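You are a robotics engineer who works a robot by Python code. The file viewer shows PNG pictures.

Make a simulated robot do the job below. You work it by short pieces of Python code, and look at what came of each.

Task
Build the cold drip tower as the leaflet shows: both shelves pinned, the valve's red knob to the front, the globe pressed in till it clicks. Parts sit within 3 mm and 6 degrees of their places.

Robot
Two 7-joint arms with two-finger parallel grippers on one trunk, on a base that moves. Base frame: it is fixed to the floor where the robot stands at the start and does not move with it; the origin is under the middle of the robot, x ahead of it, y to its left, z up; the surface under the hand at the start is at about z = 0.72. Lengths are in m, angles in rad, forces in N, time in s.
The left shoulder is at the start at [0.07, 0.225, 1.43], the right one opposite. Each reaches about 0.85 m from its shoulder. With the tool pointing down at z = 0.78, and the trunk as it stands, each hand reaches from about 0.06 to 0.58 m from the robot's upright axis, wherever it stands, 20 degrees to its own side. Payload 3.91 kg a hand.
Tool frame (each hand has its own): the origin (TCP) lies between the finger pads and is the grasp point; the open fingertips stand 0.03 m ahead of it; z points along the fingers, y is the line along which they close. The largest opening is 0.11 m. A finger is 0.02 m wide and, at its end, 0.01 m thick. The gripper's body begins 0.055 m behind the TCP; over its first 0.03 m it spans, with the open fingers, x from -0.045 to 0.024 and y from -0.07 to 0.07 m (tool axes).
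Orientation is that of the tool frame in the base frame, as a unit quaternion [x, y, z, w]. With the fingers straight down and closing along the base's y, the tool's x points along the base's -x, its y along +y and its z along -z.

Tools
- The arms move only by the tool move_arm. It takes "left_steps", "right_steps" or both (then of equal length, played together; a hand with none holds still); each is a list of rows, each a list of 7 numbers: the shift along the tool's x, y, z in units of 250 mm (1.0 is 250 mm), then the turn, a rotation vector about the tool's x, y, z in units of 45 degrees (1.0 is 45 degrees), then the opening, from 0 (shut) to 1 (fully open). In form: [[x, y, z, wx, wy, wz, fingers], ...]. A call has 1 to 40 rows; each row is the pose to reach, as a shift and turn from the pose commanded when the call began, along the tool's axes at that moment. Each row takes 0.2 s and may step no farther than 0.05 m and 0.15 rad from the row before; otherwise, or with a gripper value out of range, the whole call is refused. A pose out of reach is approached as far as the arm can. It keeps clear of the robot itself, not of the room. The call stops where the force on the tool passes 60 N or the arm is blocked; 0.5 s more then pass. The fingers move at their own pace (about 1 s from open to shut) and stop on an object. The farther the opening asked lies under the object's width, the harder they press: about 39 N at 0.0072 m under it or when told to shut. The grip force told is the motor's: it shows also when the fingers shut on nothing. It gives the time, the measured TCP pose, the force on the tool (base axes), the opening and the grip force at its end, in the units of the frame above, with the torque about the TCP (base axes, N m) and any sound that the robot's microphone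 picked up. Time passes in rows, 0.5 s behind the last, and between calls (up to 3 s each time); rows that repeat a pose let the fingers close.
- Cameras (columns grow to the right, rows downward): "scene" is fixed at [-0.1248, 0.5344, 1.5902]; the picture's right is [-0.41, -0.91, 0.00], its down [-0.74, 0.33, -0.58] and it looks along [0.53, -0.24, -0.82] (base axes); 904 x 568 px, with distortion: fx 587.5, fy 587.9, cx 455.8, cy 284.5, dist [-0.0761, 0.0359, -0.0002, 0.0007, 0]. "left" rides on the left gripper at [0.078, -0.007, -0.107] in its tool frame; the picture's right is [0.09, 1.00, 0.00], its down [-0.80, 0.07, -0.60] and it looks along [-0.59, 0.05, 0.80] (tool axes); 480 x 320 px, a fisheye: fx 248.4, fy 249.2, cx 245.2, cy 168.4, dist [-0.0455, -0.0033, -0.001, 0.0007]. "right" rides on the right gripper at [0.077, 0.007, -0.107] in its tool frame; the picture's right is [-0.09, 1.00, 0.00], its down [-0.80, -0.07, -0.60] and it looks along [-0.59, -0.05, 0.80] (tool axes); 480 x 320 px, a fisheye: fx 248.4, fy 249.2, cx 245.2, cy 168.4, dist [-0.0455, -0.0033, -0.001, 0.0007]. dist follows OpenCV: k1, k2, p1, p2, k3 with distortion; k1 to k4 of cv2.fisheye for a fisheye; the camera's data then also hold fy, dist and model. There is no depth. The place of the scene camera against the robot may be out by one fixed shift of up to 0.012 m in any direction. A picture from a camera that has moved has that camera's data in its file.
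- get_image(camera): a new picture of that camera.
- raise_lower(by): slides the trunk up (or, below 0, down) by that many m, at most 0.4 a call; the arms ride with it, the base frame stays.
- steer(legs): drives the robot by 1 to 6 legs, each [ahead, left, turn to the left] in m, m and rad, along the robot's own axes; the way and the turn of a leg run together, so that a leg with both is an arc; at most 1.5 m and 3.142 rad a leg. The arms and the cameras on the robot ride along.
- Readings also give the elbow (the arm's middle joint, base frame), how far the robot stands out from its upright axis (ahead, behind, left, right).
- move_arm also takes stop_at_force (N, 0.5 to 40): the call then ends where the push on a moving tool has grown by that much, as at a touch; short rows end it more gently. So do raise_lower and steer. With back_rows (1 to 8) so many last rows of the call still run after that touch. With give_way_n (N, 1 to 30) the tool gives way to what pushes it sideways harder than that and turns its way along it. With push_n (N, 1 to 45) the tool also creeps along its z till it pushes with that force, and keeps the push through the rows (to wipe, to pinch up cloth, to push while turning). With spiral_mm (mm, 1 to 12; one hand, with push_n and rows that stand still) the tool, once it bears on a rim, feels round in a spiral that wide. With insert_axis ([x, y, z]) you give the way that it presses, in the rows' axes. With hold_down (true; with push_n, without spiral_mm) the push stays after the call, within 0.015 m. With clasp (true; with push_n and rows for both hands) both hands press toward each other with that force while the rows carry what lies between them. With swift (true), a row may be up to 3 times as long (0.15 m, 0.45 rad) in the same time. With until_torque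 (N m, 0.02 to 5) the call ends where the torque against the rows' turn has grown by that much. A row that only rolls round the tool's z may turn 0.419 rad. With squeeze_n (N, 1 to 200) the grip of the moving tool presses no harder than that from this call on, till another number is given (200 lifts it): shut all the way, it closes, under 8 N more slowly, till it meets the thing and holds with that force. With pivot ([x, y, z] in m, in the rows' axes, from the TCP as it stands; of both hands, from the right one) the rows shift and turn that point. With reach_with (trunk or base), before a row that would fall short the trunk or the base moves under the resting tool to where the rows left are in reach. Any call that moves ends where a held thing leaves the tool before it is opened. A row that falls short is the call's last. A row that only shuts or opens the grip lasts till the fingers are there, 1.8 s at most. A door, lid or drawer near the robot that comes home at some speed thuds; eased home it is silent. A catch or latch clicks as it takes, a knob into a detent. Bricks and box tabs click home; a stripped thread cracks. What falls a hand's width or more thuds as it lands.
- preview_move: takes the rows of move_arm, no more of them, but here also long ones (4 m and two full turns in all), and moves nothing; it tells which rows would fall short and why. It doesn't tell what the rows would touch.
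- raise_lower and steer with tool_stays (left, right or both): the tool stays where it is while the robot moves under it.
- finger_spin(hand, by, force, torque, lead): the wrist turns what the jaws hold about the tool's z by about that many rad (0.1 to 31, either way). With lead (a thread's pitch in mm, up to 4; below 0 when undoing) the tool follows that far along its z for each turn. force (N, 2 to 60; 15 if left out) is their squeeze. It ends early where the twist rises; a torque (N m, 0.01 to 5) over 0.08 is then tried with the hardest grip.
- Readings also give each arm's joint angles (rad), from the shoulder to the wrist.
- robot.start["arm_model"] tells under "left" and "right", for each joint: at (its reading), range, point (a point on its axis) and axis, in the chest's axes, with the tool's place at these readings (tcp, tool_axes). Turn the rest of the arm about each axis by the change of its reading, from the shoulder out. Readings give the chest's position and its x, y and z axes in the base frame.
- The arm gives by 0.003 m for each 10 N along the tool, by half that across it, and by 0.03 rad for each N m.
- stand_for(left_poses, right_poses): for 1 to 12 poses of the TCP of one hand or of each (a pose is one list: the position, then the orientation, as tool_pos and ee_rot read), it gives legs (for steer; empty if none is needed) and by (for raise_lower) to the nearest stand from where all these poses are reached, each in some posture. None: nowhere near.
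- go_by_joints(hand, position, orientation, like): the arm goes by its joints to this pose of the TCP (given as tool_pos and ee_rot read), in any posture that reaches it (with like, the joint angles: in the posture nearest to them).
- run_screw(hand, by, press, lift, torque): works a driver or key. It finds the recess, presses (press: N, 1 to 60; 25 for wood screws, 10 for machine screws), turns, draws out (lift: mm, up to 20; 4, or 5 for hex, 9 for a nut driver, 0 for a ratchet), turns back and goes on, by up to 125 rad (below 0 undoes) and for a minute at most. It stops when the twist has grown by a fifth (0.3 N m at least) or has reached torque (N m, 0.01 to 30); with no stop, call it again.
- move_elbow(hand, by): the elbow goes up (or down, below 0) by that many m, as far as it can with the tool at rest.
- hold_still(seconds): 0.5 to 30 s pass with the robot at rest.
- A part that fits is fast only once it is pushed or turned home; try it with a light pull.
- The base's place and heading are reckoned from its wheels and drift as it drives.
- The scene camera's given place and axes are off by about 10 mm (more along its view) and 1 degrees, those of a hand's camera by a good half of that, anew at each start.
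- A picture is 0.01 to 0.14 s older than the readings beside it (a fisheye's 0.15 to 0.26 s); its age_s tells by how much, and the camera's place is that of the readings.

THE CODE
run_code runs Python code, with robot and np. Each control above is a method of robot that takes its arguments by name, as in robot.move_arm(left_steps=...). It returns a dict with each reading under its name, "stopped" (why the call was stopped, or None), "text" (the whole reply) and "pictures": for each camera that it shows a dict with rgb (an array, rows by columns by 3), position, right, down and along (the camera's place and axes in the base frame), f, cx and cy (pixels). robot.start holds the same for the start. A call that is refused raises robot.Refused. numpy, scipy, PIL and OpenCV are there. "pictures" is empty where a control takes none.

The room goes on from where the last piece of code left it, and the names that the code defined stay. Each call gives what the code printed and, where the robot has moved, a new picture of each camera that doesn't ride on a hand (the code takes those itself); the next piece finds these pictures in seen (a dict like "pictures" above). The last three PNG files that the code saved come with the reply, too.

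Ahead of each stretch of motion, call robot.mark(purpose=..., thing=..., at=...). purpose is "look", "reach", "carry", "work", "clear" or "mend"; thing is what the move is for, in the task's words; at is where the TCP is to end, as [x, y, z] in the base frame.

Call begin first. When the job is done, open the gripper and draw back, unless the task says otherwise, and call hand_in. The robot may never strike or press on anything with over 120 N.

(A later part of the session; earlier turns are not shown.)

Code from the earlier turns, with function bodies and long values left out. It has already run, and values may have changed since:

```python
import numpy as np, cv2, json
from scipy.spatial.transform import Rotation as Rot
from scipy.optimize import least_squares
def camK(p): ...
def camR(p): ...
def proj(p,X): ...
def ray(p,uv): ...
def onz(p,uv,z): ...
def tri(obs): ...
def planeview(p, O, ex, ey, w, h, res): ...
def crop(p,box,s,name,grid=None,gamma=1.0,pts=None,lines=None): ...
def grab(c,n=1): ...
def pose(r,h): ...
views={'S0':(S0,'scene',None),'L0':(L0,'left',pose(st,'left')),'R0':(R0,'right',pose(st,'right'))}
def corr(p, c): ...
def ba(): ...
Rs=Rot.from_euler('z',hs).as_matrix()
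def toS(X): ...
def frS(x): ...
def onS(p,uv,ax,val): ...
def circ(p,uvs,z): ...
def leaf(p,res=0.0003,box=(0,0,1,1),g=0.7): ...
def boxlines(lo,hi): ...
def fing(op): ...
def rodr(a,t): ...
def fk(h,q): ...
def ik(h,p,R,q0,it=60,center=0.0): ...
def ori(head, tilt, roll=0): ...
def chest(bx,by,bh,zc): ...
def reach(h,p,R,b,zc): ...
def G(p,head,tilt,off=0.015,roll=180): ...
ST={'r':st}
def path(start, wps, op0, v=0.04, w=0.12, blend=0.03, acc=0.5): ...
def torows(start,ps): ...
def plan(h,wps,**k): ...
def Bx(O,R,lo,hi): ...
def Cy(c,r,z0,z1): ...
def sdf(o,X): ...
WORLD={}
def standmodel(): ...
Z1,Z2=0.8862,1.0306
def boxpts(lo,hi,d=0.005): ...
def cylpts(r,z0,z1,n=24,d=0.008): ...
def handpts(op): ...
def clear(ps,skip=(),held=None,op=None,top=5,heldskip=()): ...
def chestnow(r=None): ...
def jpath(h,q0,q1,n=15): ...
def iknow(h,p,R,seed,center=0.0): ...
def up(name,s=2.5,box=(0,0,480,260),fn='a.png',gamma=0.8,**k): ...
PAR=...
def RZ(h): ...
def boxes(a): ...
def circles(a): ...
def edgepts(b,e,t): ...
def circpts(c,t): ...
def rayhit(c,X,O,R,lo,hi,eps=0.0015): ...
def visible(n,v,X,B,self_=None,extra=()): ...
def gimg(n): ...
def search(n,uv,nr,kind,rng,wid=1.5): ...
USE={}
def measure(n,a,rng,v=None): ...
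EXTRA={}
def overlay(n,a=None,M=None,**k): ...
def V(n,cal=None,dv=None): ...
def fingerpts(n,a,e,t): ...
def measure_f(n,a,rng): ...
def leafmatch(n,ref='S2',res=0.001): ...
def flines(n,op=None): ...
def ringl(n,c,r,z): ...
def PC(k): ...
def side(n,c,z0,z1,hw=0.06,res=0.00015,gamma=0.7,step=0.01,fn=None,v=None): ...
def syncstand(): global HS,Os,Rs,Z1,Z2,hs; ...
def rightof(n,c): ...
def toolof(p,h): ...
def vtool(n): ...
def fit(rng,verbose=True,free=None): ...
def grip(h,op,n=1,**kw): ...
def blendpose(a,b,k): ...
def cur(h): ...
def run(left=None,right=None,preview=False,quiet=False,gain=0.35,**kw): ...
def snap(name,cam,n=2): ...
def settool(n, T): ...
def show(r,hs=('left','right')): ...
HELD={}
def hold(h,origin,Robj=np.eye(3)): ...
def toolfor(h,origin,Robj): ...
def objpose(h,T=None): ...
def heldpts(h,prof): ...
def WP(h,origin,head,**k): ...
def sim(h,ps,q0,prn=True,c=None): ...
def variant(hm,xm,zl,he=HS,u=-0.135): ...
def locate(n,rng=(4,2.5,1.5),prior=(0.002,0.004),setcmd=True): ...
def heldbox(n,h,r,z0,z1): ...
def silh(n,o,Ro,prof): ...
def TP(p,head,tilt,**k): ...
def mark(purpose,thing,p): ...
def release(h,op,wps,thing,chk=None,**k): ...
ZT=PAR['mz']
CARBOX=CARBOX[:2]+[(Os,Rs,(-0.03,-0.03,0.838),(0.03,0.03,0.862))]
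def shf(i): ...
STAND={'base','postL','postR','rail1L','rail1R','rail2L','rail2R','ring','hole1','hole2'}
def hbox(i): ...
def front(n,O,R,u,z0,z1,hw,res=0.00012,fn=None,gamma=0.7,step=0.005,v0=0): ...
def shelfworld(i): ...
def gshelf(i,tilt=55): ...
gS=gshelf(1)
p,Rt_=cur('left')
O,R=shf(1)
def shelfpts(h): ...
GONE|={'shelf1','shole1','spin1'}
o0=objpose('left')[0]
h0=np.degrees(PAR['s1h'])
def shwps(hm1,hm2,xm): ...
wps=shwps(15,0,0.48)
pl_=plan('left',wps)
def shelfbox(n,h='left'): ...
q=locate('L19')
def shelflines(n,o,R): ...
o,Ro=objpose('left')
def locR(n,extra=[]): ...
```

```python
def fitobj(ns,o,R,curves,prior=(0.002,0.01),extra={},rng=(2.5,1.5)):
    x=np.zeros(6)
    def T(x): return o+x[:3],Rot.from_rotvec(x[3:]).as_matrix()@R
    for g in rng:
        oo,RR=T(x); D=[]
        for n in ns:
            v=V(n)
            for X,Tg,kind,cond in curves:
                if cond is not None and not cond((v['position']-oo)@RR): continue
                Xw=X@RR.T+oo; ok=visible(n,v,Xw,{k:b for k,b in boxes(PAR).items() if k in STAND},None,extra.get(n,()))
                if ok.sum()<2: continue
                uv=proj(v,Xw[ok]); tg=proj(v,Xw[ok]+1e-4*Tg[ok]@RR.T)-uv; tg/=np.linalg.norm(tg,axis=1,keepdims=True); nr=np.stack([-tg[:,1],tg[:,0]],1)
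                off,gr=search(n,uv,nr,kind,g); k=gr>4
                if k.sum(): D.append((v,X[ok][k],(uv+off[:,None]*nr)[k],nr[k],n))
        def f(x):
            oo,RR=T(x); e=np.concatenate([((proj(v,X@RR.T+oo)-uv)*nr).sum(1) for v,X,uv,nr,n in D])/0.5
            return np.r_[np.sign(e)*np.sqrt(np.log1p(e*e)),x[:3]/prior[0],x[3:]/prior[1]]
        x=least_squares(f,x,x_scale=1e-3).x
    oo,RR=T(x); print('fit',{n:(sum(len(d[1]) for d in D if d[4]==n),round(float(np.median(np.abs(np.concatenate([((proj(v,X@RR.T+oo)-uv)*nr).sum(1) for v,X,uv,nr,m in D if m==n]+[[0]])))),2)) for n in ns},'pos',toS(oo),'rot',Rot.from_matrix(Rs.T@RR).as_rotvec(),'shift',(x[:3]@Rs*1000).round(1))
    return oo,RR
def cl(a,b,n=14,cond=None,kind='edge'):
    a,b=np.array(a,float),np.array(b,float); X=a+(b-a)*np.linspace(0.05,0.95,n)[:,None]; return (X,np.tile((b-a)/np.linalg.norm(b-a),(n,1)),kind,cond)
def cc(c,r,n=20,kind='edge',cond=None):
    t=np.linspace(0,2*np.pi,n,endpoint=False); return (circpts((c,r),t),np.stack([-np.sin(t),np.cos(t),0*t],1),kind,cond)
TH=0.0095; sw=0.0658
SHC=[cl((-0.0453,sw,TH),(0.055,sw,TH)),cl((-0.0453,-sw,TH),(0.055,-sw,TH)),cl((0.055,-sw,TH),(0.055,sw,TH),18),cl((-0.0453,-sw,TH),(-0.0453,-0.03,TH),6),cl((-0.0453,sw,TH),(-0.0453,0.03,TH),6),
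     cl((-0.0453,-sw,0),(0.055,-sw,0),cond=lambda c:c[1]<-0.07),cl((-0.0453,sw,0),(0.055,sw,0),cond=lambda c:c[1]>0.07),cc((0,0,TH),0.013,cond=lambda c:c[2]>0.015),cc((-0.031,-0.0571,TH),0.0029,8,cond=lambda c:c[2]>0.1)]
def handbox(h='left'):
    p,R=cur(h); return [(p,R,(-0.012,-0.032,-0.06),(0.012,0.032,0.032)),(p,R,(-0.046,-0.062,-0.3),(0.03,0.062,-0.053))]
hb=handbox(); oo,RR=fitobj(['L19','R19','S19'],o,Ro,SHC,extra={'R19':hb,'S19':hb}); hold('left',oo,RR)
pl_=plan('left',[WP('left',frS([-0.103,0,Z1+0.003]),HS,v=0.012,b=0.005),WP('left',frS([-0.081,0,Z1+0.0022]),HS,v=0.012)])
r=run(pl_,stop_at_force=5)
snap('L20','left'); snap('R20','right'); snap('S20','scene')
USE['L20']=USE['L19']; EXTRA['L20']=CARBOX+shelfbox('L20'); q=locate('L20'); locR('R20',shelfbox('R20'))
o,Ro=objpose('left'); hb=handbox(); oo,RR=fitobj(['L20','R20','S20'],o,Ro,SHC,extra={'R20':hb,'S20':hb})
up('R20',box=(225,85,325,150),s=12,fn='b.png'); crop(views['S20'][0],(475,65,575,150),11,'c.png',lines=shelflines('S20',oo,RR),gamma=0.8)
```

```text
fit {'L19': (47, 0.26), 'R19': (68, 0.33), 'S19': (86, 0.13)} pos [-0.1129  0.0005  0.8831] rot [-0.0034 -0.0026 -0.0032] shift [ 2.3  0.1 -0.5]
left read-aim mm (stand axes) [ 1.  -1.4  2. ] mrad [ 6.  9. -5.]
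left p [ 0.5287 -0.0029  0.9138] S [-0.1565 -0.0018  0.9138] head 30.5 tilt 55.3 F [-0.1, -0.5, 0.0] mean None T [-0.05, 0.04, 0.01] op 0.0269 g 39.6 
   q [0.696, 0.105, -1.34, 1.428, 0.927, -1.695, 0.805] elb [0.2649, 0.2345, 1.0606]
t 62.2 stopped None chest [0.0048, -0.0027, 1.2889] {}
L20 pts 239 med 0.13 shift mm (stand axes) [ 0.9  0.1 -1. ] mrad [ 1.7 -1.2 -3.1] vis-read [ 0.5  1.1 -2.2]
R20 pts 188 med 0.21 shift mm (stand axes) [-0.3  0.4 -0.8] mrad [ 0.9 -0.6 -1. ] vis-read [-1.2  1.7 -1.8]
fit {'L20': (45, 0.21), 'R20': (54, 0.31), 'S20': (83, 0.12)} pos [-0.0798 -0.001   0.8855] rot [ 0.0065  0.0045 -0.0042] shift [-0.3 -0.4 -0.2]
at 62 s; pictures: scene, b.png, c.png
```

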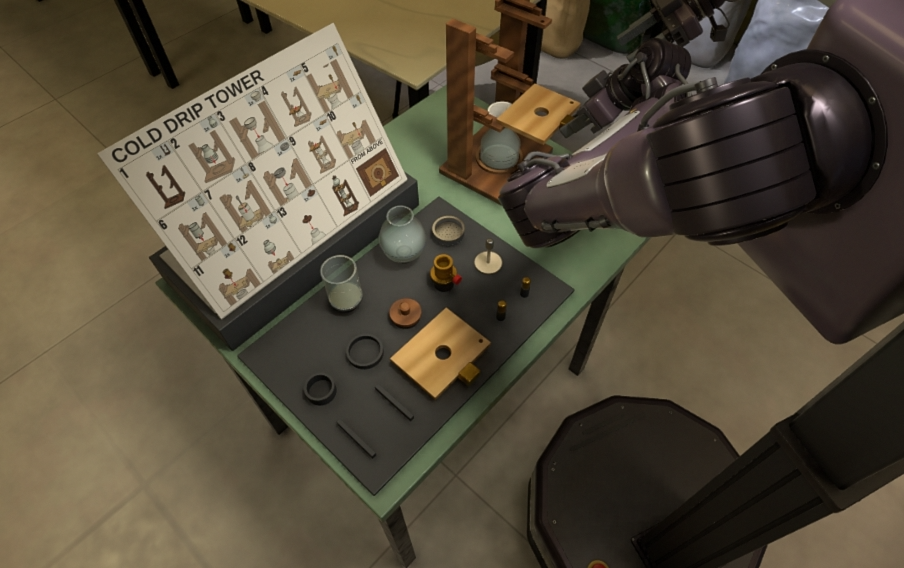

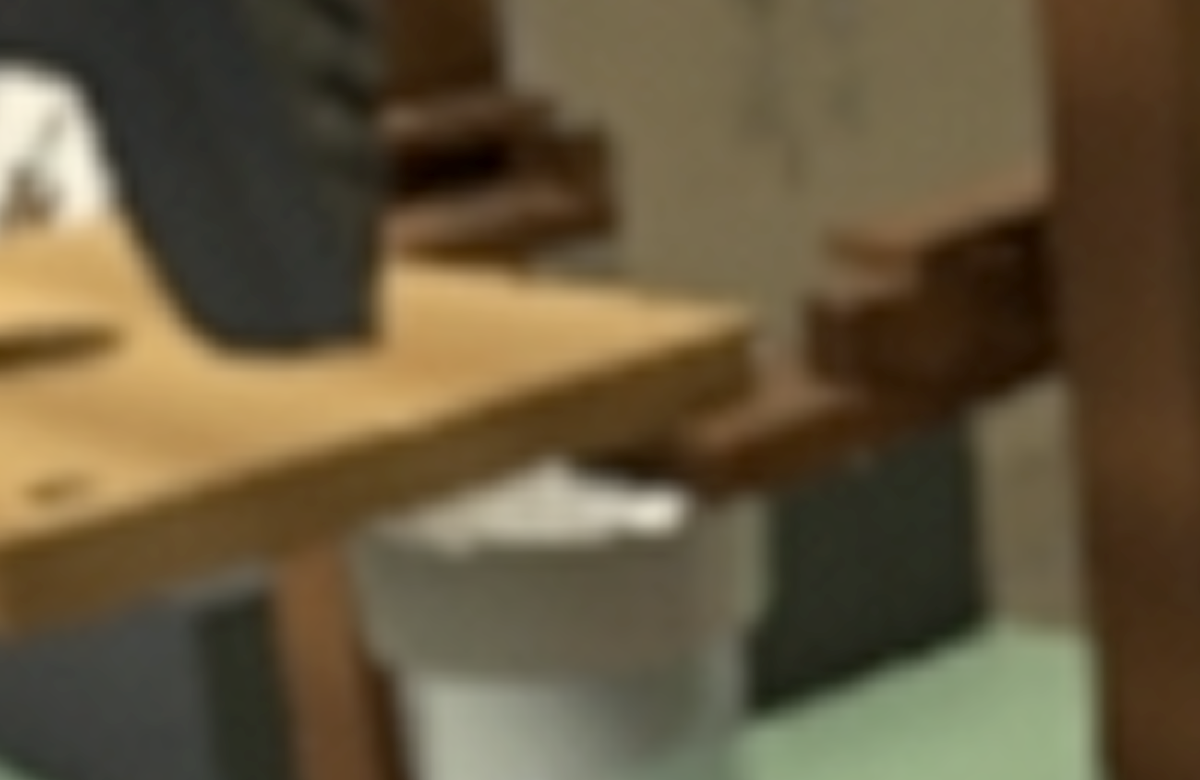

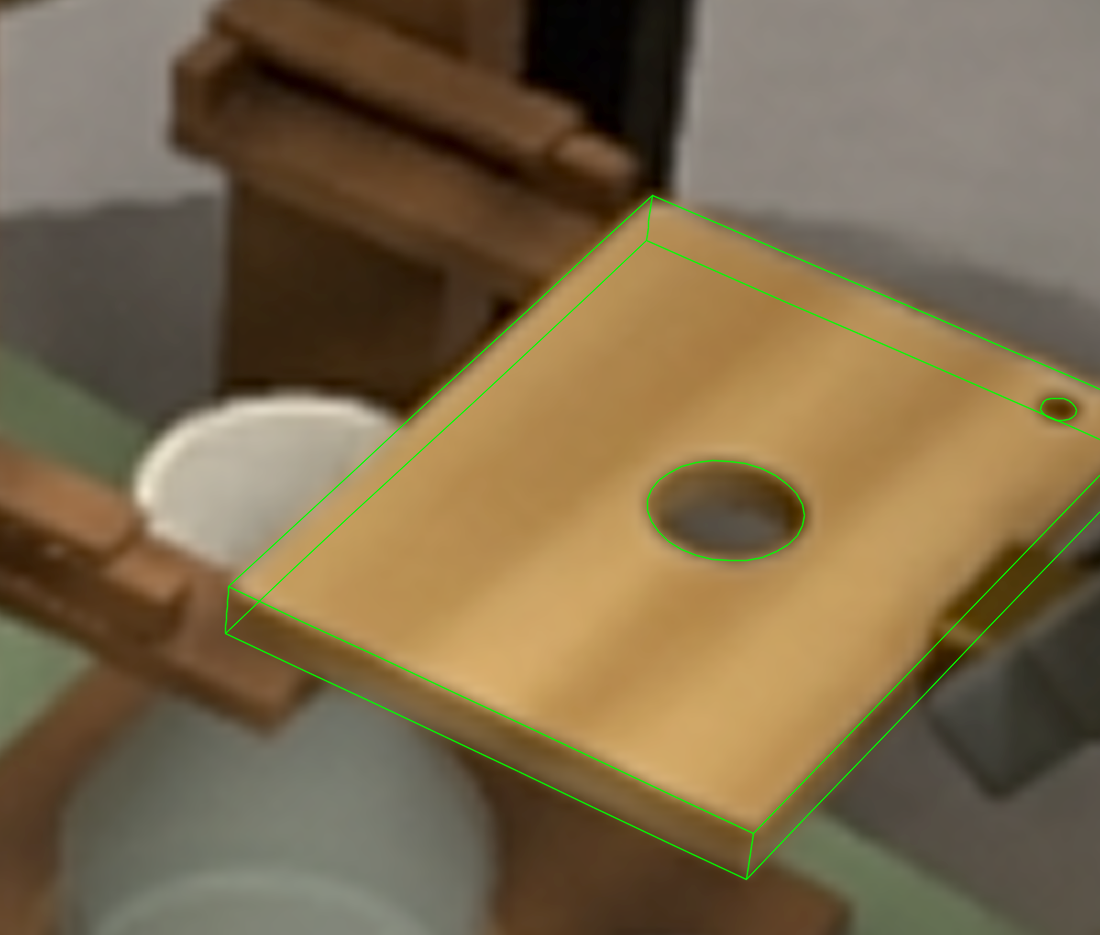

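```python
hold('left',oo,RR)
pl_=plan('left',[WP('left',frS([-0.0765,0.0001,Z1+0.0005]),HS,v=0.002,b=0),WP('left',frS([-0.055,0,Z1+0.0003]),HS,v=0.005,b=0),WP('left',frS([0.004,0,Z1+0.0003]),HS,v=0.005)])
print(len(pl_)); mark('work','lower shelf',WP('left',frS([0,0,Z1]),HS)['p'])
r=run(pl_,stop_at_force=6); print(toS(objpose('left')[0]))
snap('L21','left'); snap('R21','right'); snap('S21','scene')
USE['L21']=USE['L19']; EXTRA['L21']=CARBOX+shelfbox('L21'); q=locate('L21'); locR('R21',shelfbox('R21'))
o,Ro=objpose('left'); hb=handbox(); oo,RR=fitobj(['L21','R21','S21'],o,Ro,SHC[2:5]+SHC[7:],extra={'R21':hb,'S21':hb})
up('R21',box=(205,85,325,160),s=10,fn='b.png'); crop(views['S21'][0],(460,55,560,140),11,'c.png',gamma=0.8)
```

```text
18
left read-aim mm (stand axes) [-75.9  -0.7   1.8] mrad [2. 0. 2.]
left p [0.5354 0.0022 0.9118] S [-0.1482 -0.0007  0.9118] head 30.3 tilt 54.7 F [0.3, -1.3, -1.2] mean None T [-0.08, 0.15, 0.0] op 0.0269 g 39.0 
   q [0.689, 0.106, -1.325, 1.417, 0.923, -1.674, 0.801] elb [0.2628, 0.2393, 1.0597]
t 63.6 stopped stopped in row 5 (left hand): the force on the tool changed by as much as was asked; the commanded pose now lies on the row's line, as far along as the tool got chest [0.0048, -0.0026, 1.289] {'stopped in row 5 (left hand)': "the force on the tool changed by as much as was asked; the commanded pose now lies on the row's line, as far along as the tool got"}
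[-0.0719 -0.0005  0.8861]
L21 pts 246 med 0.13 shift mm (stand axes) [-1.   0.6 -1. ] mrad [ 1.6 -2.5  0.7] vis-read [-0.8  0.7 -1. ]
R21 pts 191 med 0.23 shift mm (stand axes) [-0.   0.2 -0.3] mrad [ 0.4  0.1 -0.6] vis-read [-1.1  1.4 -2. ]
fit {'L21': (30, 0.21), 'R21': (21, 0.26), 'S21': (44, 0.12)} pos [-0.0721  0.0005  0.8851] rot [ 0.0037 -0.0044  0.0059] shift [ 0.6  0.2 -0.2]
at 64 s; pictures: scene, b.png, c.png
```

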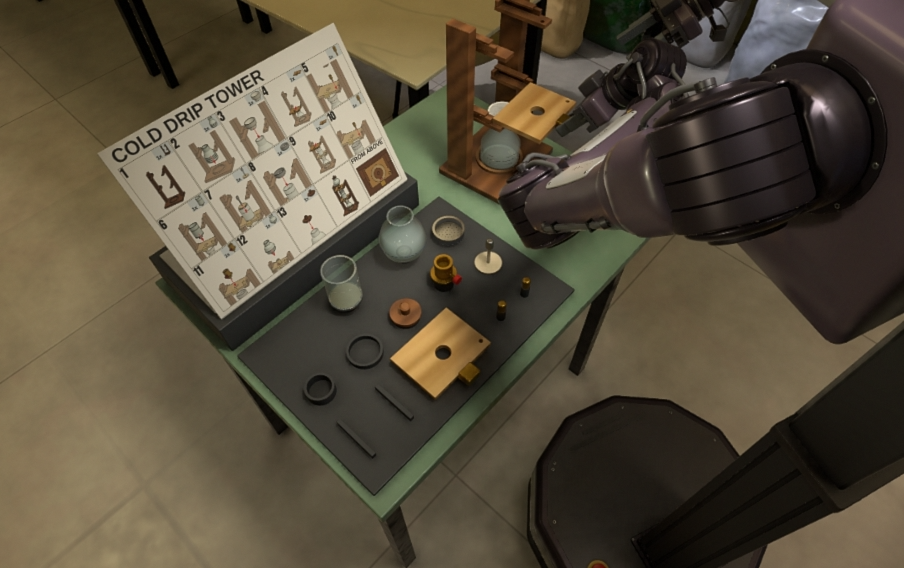

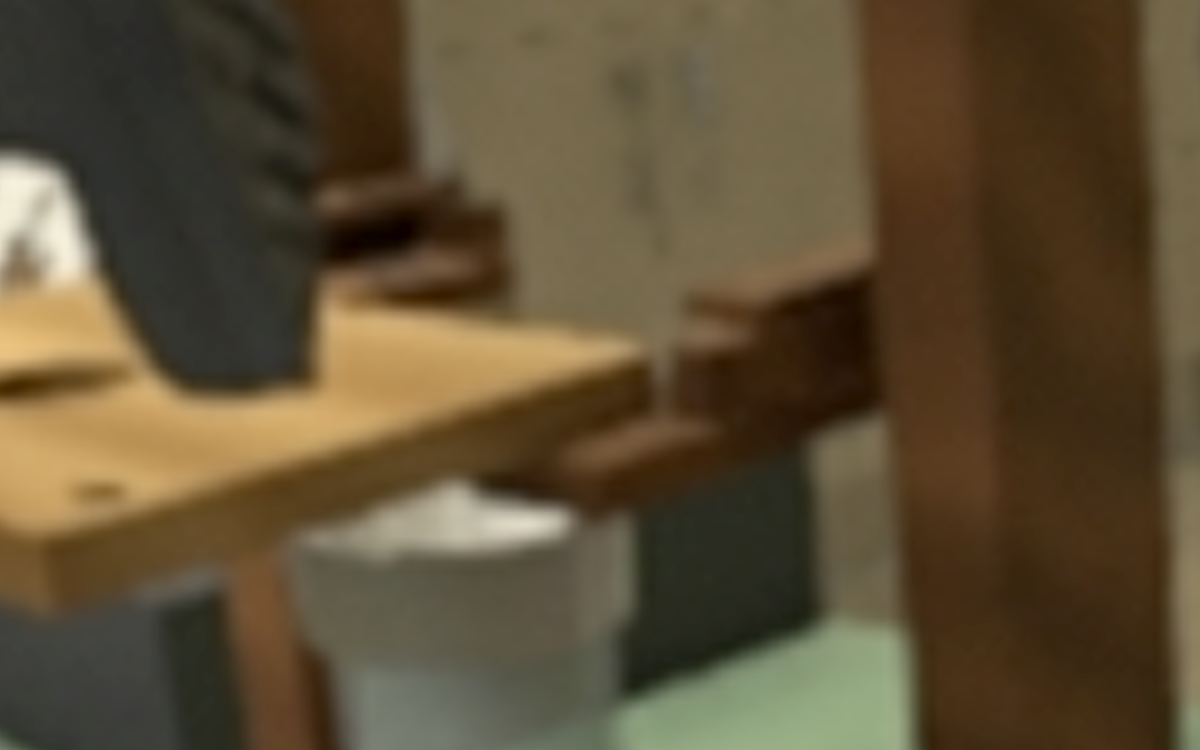

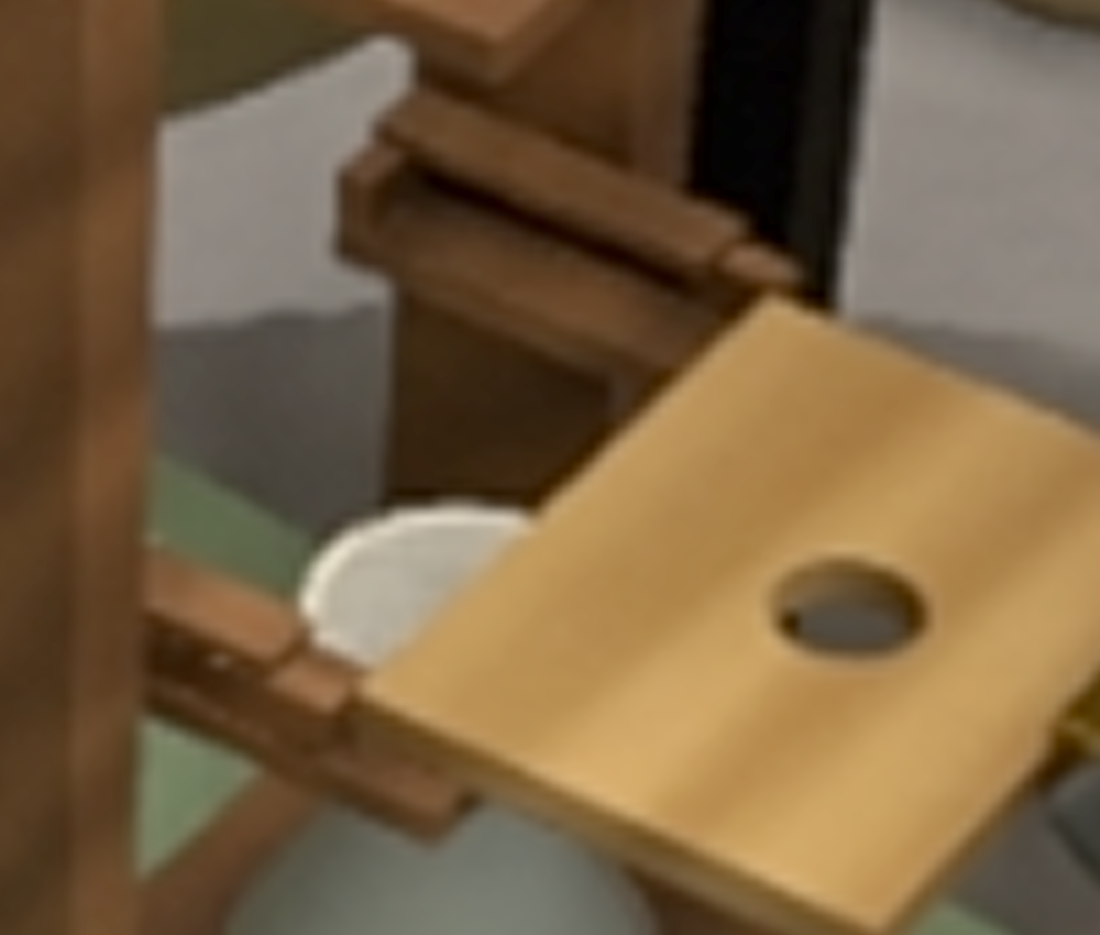

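```python
hold('left',oo,RR)
pl_=plan('left',[WP('left',frS([-0.0728,-0.0007,Z1+0.0004]),HS,v=0.001,b=0),WP('left',frS([-0.055,-0.0007,Z1+0.0003]),HS,v=0.005,b=0),WP('left',frS([0.004,-0.0005,Z1+0.0003]),HS,v=0.005)])
print(len(pl_))
r=run(pl_,stop_at_force=7); print(toS(objpose('left')[0]))
snap('L22','left'); snap('R22','right'); snap('S22','scene')
USE['L22']=USE['L19']; EXTRA['L22']=CARBOX+shelfbox('L22'); q=locate('L22'); locR('R22',shelfbox('R22'))
o,Ro=objpose('left'); hb=handbox(); oo,RR=fitobj(['L22','R22','S22'],o,Ro,SHC[2:5]+SHC[7:],extra={'R22':hb,'S22':hb})
up('R22',box=(205,85,325,160),s=10,fn='b.png'); crop(views['S22'][0],(460,55,560,140),11,'c.png',gamma=0.8)
```

```text
17
left read-aim mm (stand axes) [-75.4  -1.3   1.5] mrad [-1.  8.  1.]
left p [0.5358 0.0013 0.9119] S [-0.1483 -0.0017  0.9119] head 29.8 tilt 55.3 F [-0.9, -0.4, -1.2] mean None T [-0.04, 0.08, -0.01] op 0.027 g 38.9 
   q [0.679, 0.106, -1.307, 1.419, 0.918, -1.665, 0.791] elb [0.264, 0.2402, 1.059]
t 64.9 stopped stopped in row 4 (left hand): the force on the tool changed by as much as was asked; the commanded pose now lies on the row's line, as far along as the tool got chest [0.0046, -0.0029, 1.2889] {'stopped in row 4 (left hand)': "the force on the tool changed by as much as was asked; the commanded pose now lies on the row's line, as far along as the tool got"}
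[-0.0716 -0.0017  0.8853]
L22 pts 247 med 0.15 shift mm (stand axes) [ 0.   0.5 -1.4] mrad [ 0.2 -6.8  2.1] vis-read [ 0.2  0.8 -1.5]
R22 pts 186 med 0.23 shift mm (stand axes) [-0.4 -0.1 -0. ] mrad [-0.4 -0.2 -0.1] vis-read [-1.1  1.3 -1.8]
fit {'L22': (28, 0.15), 'R22': (21, 0.23), 'S22': (44, 0.14)} pos [-0.0718 -0.0001  0.8847] rot [-0.0022 -0.0025  0.0076] shift [-0.6  0.6  0.5]
at 65 s; pictures: scene, b.png, c.png
```

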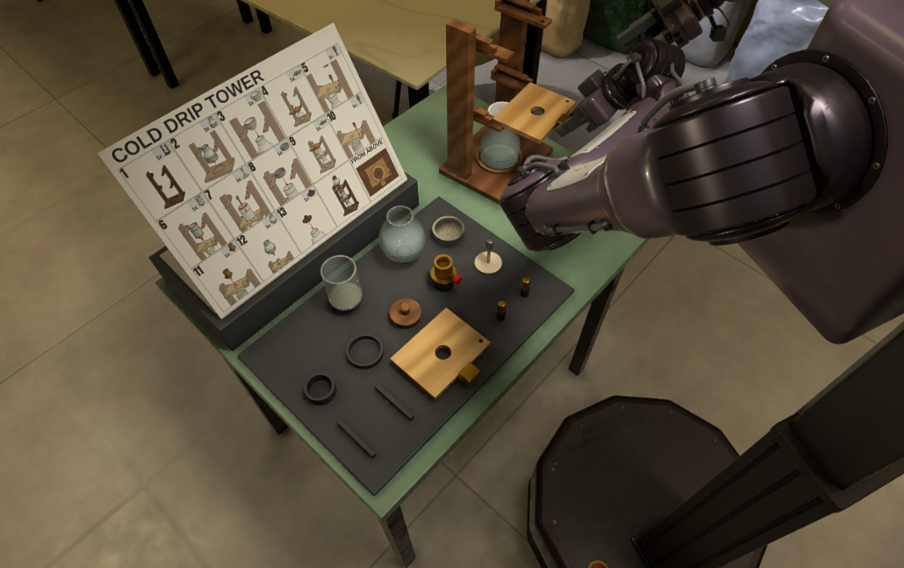

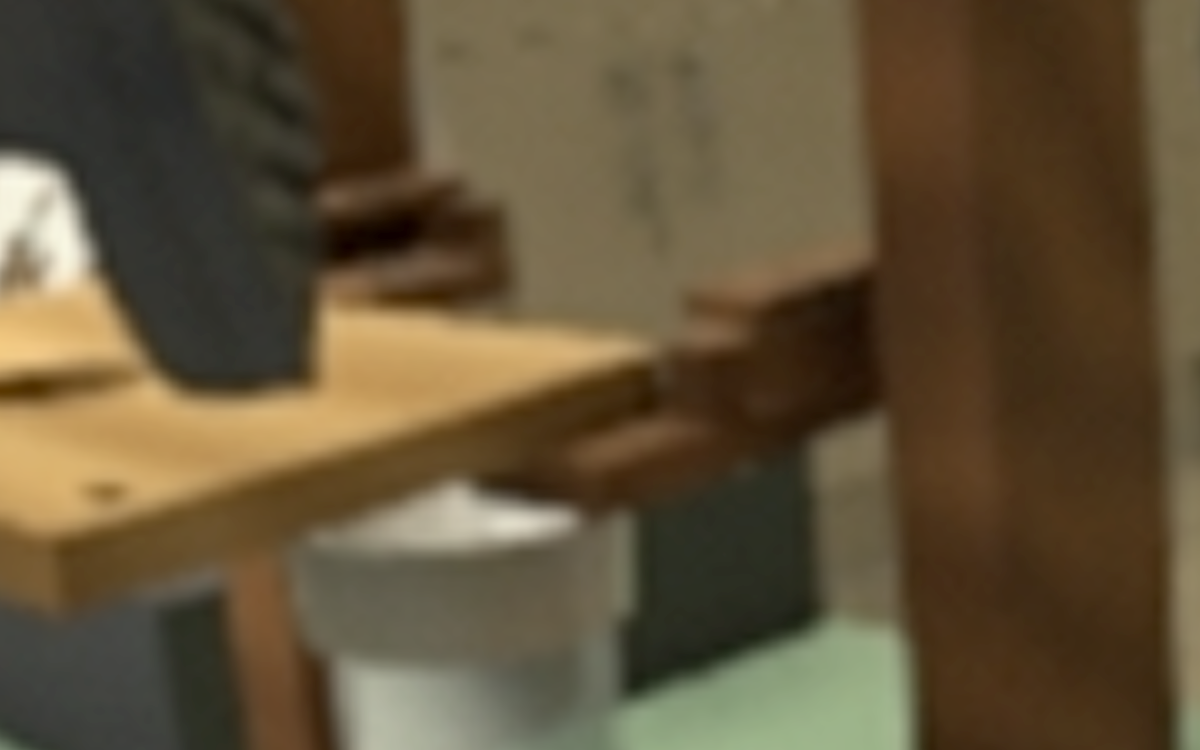

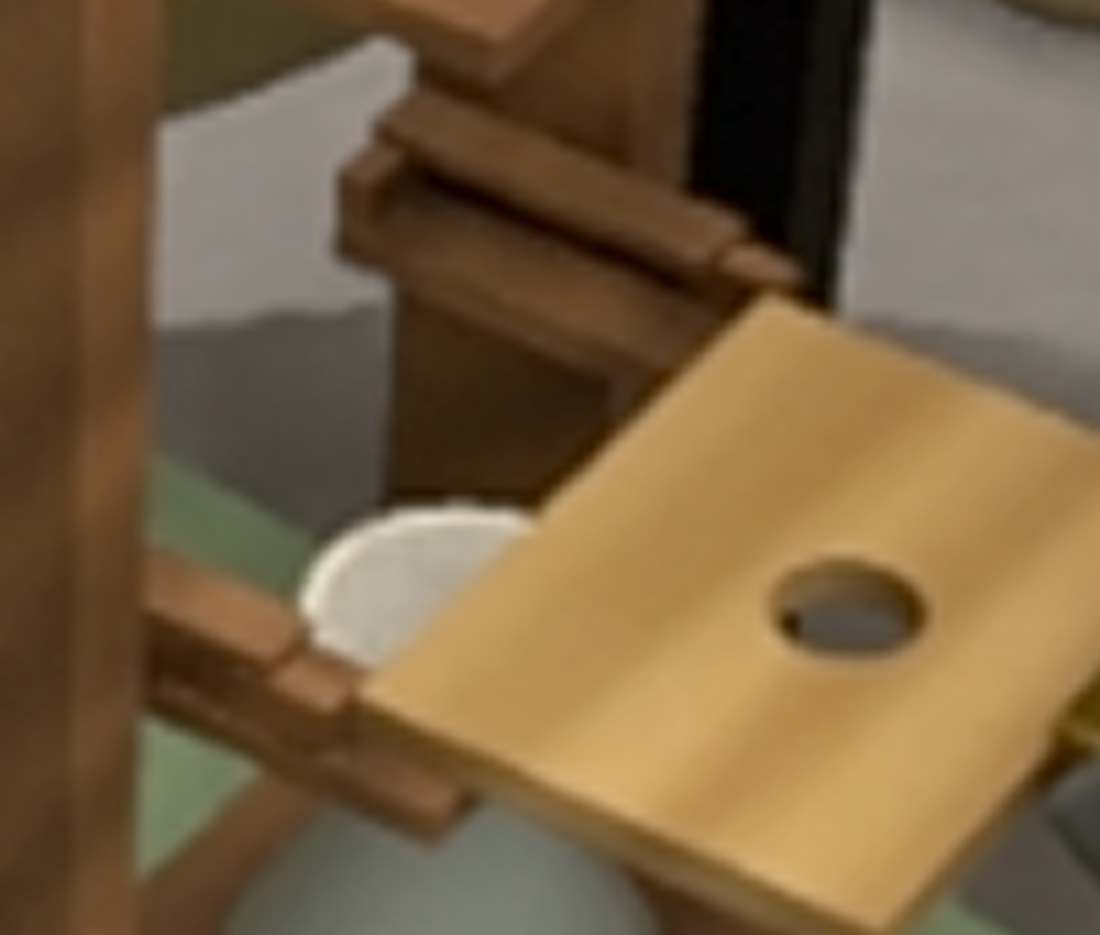

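```python
hold('left',oo,RR)
pl_=plan('left',[WP('left',frS([-0.0733,-0.0011,Z1+0.0003]),HS,v=0.0006,b=0),WP('left',frS([-0.055,-0.0011,Z1+0.0003]),HS,v=0.005,b=0),WP('left',frS([0.004,-0.0009,Z1+0.0003]),HS,v=0.005)])
print(len(pl_))
r=run(pl_,stop_at_force=7); print(toS(objpose('left')[0]))
def lookshelf(i,curves=None,rbox=(205,85,325,160),sbox=(460,55,560,140),ns='LRS'):
    L,R_,S_='L%d'%i,'R%d'%i,'S%d'%i
    snap(L,'left'); snap(R_,'right'); snap(S_,'scene')
    USE[L]=USE['L19']|GONE; EXTRA[L]=CARBOX+shelfbox(L); q=locate(L); locR(R_,shelfbox(R_))
    o,Ro=objpose('left'); hb=handbox(); oo,RR=fitobj([c+str(i) for c in ns],o,Ro,curves or SHC[2:5]+SHC[7:],extra={R_:hb,S_:hb})
    up(R_,box=rbox,s=10,fn='b.png'); crop(views[S_][0],sbox,11,'c.png',gamma=0.8); return oo,RR
oo,RR=lookshelf(23)
```

```text
18
left read-aim mm (stand axes) [-75.8  -1.1   1.8] mrad [-6.  5.  6.]
left p [0.5363 0.001  0.912 ] S [-0.148  -0.0022  0.912 ] head 29.5 tilt 55.3 F [-2.6, -1.2, -0.6] mean None T [-0.06, 0.1, 0.16] op 0.027 g 39.4 
   q [0.675, 0.103, -1.297, 1.415, 0.915, -1.66, 0.787] elb [0.2634, 0.2345, 1.0571]
t 66.5 stopped stopped in row 5 (left hand): the force on the tool changed by as much as was asked; the commanded pose now lies on the row's line, as far along as the tool got chest [0.0048, -0.0015, 1.2905] {'stopped in row 5 (left hand)': "the force on the tool changed by as much as was asked; the commanded pose now lies on the row's line, as far along as the tool got"}
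[-0.072  -0.0017  0.8857]
L23 pts 246 med 0.14 shift mm (stand axes) [-0.2  1.2 -1.4] mrad [ 1.7 -5.4  2. ] vis-read [-0.   1.3 -1.4]
R23 pts 193 med 0.21 shift mm (stand axes) [-0.3  0.2 -0.2] mrad [ 0.2 -0.4 -0.9] vis-read [-0.7  1.1 -2. ]
fit {'L23': (30, 0.1), 'R23': (20, 0.25), 'S23': (44, 0.13)} pos [-0.0717 -0.0001  0.8848] rot [-0.0034 -0.0029  0.0089] shift [0.2 0.1 0.1]
at 66 s; pictures: scene, b.png, c.png
```

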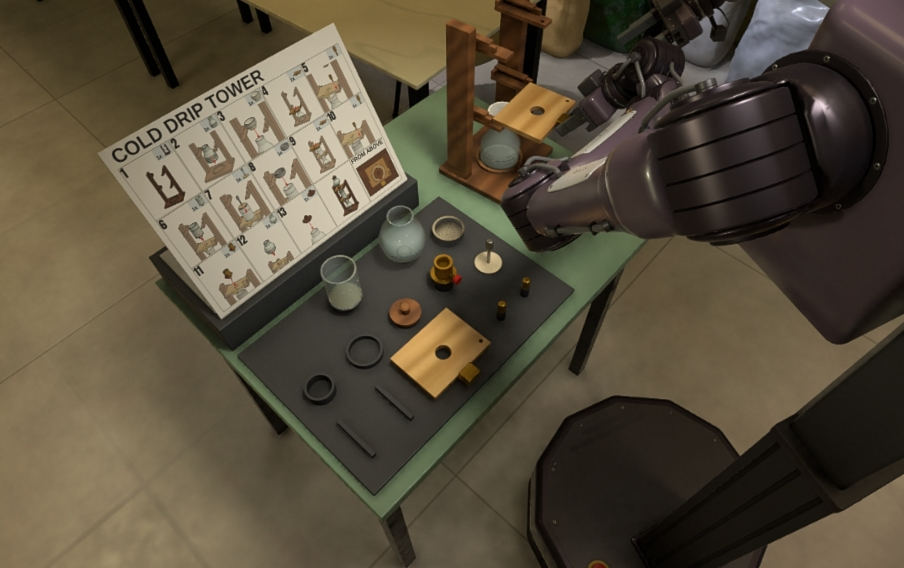

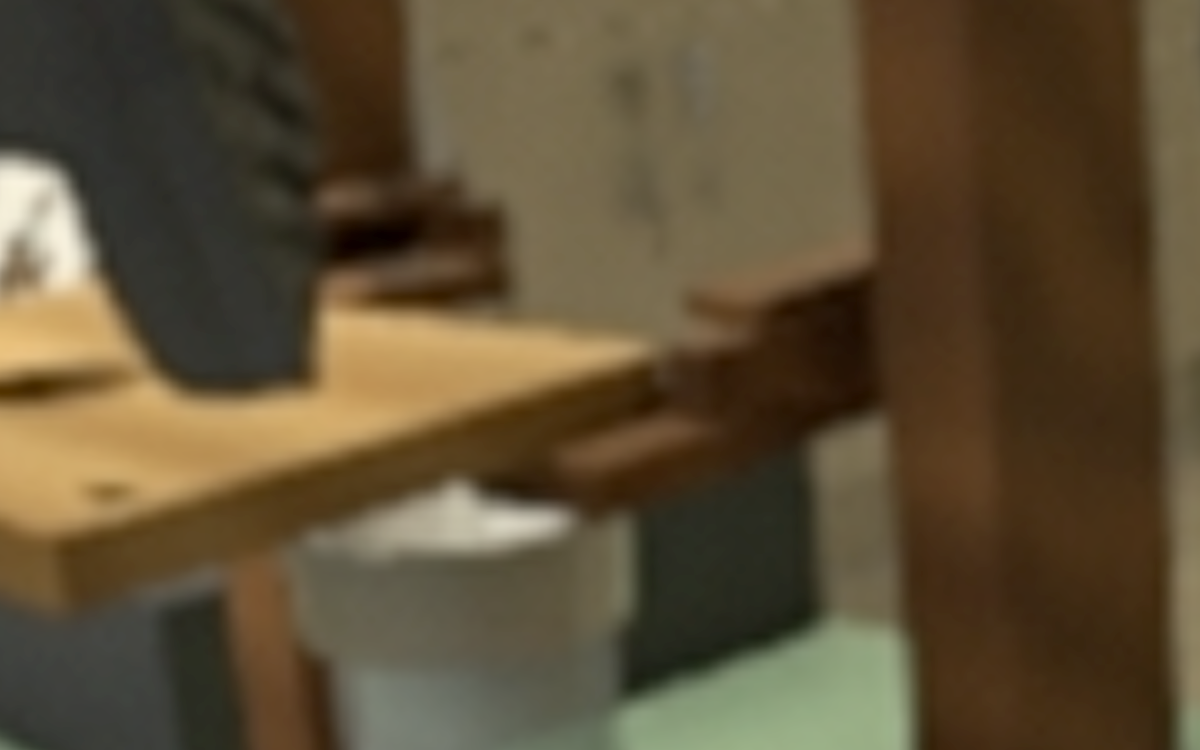

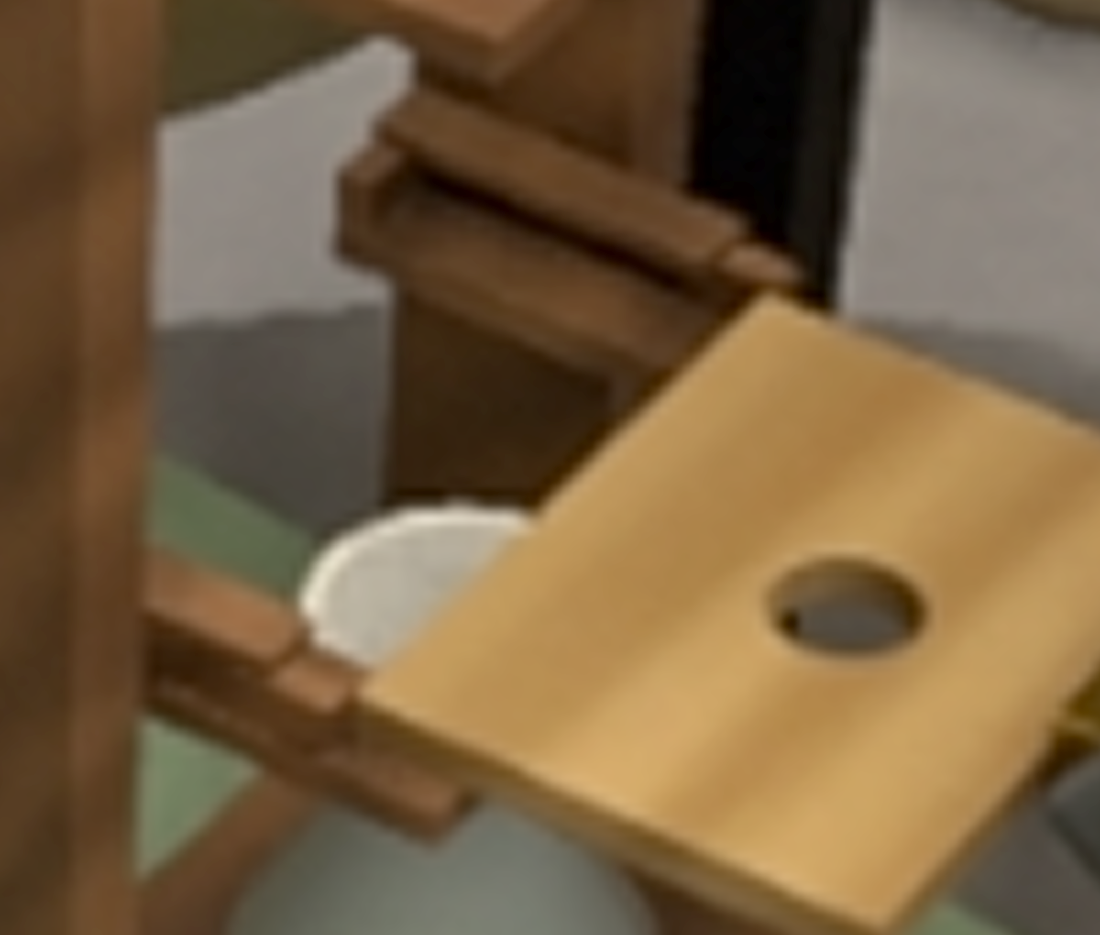

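```python
hold('left',oo,RR)
pl_=plan('left',[WP('left',frS([-0.0745,-0.0013,Z1+0.0003]),HS,v=0.0012,b=0),WP('left',frS([-0.055,-0.0013,Z1+0.0003]),HS,v=0.005,b=0),WP('left',frS([0.004,-0.001,Z1+0.0003]),HS,v=0.005)])
print(len(pl_))
r=run(pl_,stop_at_force=7); print(toS(objpose('left')[0]))
oo,RR=lookshelf(24)
```

```text
19
left read-aim mm (stand axes) [-44.5  -1.2   0.4] mrad [0. 5. 6.]
left p [0.5637 0.0161 0.9107] S [-0.1167 -0.0024  0.9107] head 29.9 tilt 55.5 F [-0.8, 2.4, 1.0] mean None T [0.03, -0.06, 0.23] op 0.027 g 39.1 
   q [0.646, 0.084, -1.182, 1.36, 0.864, -1.588, 0.73] elb [0.2581, 0.2321, 1.0533]
t 69.2 stopped stopped in row 11 (left hand): the force on the tool changed by as much as was asked; the commanded pose now lies on the row's line, as far along as the tool got chest [0.0051, -0.001, 1.2892] {'stopped in row 11 (left hand)': "the force on the tool changed by as much as was asked; the commanded pose now lies on the row's line, as far along as the tool got"}
[-0.0406 -0.0018  0.8843]
L24 pts 252 med 0.15 shift mm (stand axes) [-1.1  0.1 -0.6] mrad [ 0.4 -4.8  0.6] vis-read [-1.2  0.4 -0.6]
R24 pts 183 med 0.18 shift mm (stand axes) [-0.7 -0.2  0.5] mrad [0.1 0.6 0.2] vis-read [-1.3  0.8 -1.3]
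fit {'L24': (28, 0.15), 'R24': (12, 0.52), 'S24': (44, 0.13)} pos [-0.0413 -0.0015  0.8844] rot [ 0.0001 -0.0074  0.0077] shift [ 0.4 -0.1  0.4]
at 69 s; pictures: scene, b.png, c.png
```

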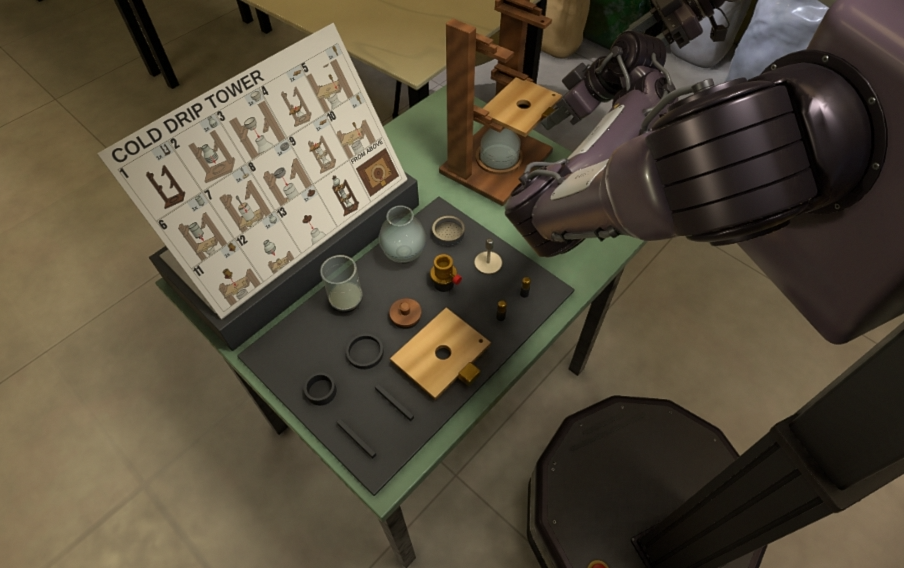

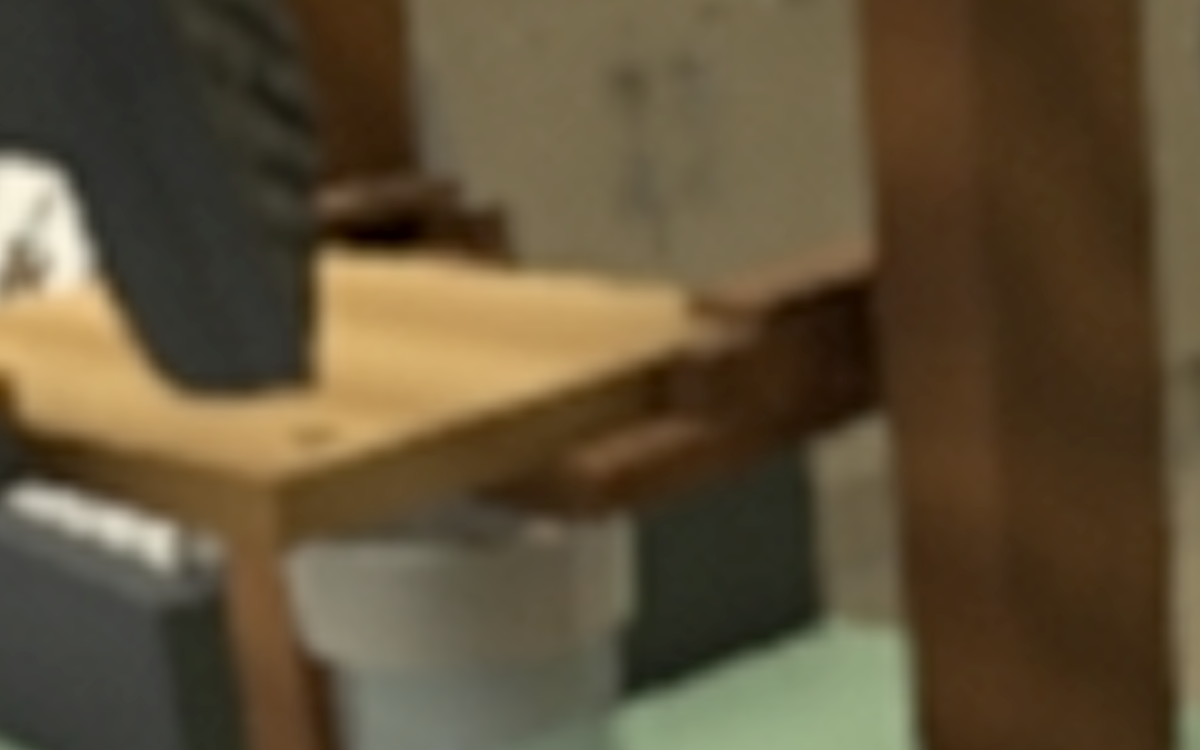

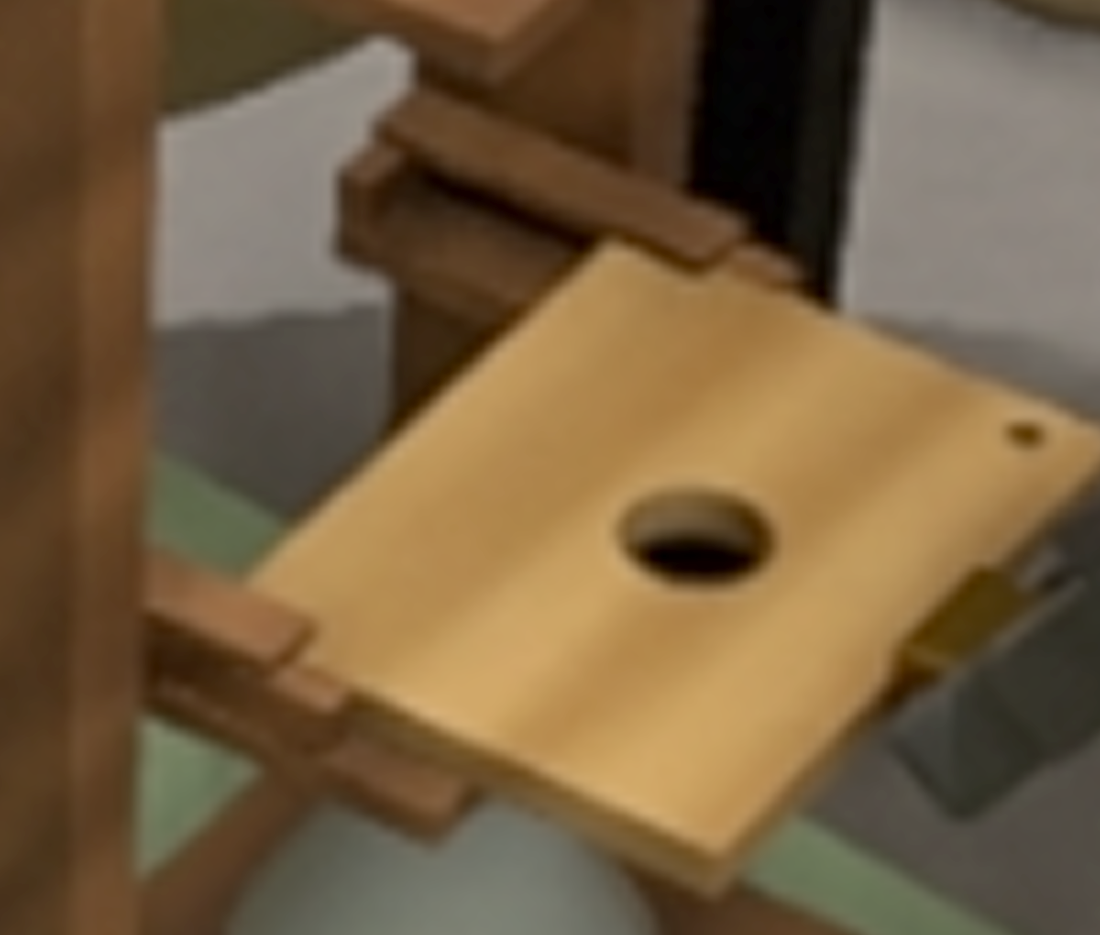

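```python
hold('left',oo,RR)
pl_=plan('left',[WP('left',frS([0.004,-0.0006,Z1+0.0008]),HS,v=0.005)])
print(len(pl_))
r=run(pl_,stop_at_force=10,give_way_n=2.5); print(toS(objpose('left')[0]),np.array(r['left_contact_force'])@Rs)
oo,RR=lookshelf(25,curves=SHC[2:5]+SHC[7:],ns='LS')
```

```text
10
left read-aim mm (stand axes) [-1.5  0.6  0.9] mrad [-1.  1. -6.]
left p [0.5998 0.0392 0.9119] S [-0.0739  0.0001  0.9119] head 29.0 tilt 55.7 F [-3.7, 1.8, -0.2] mean None T [0.01, 0.0, 0.36] op 0.027 g 38.6 
   q [0.62, 0.047, -1.007, 1.274, 0.768, -1.489, 0.658] elb [0.2523, 0.2208, 1.0486]
t 71.7 stopped None chest [0.0054, -0.0014, 1.2899] {}
[ 0.0025 -0.0005  0.8856] [-2.3465  3.3799 -0.2   ]
L25 pts 213 med 0.18 shift mm (stand axes) [-0.1 -0.6 -1. ] mrad [2.1 1.1 2.4] vis-read [-0.1 -1.  -1.1]
R25 pts 187 med 0.21 shift mm (stand axes) [-0.1  0.6  0.2] mrad [-1.1  1.1  0.2] vis-read [-0.6  1.2 -1.3]
fit {'L25': (32, 0.18), 'S25': (38, 0.13)} pos [ 0.0014 -0.0009  0.8847] rot [-0.0004  0.0047 -0.0033] shift [-1.   0.3  0.3]
at 72 s; pictures: scene, b.png, c.png
```

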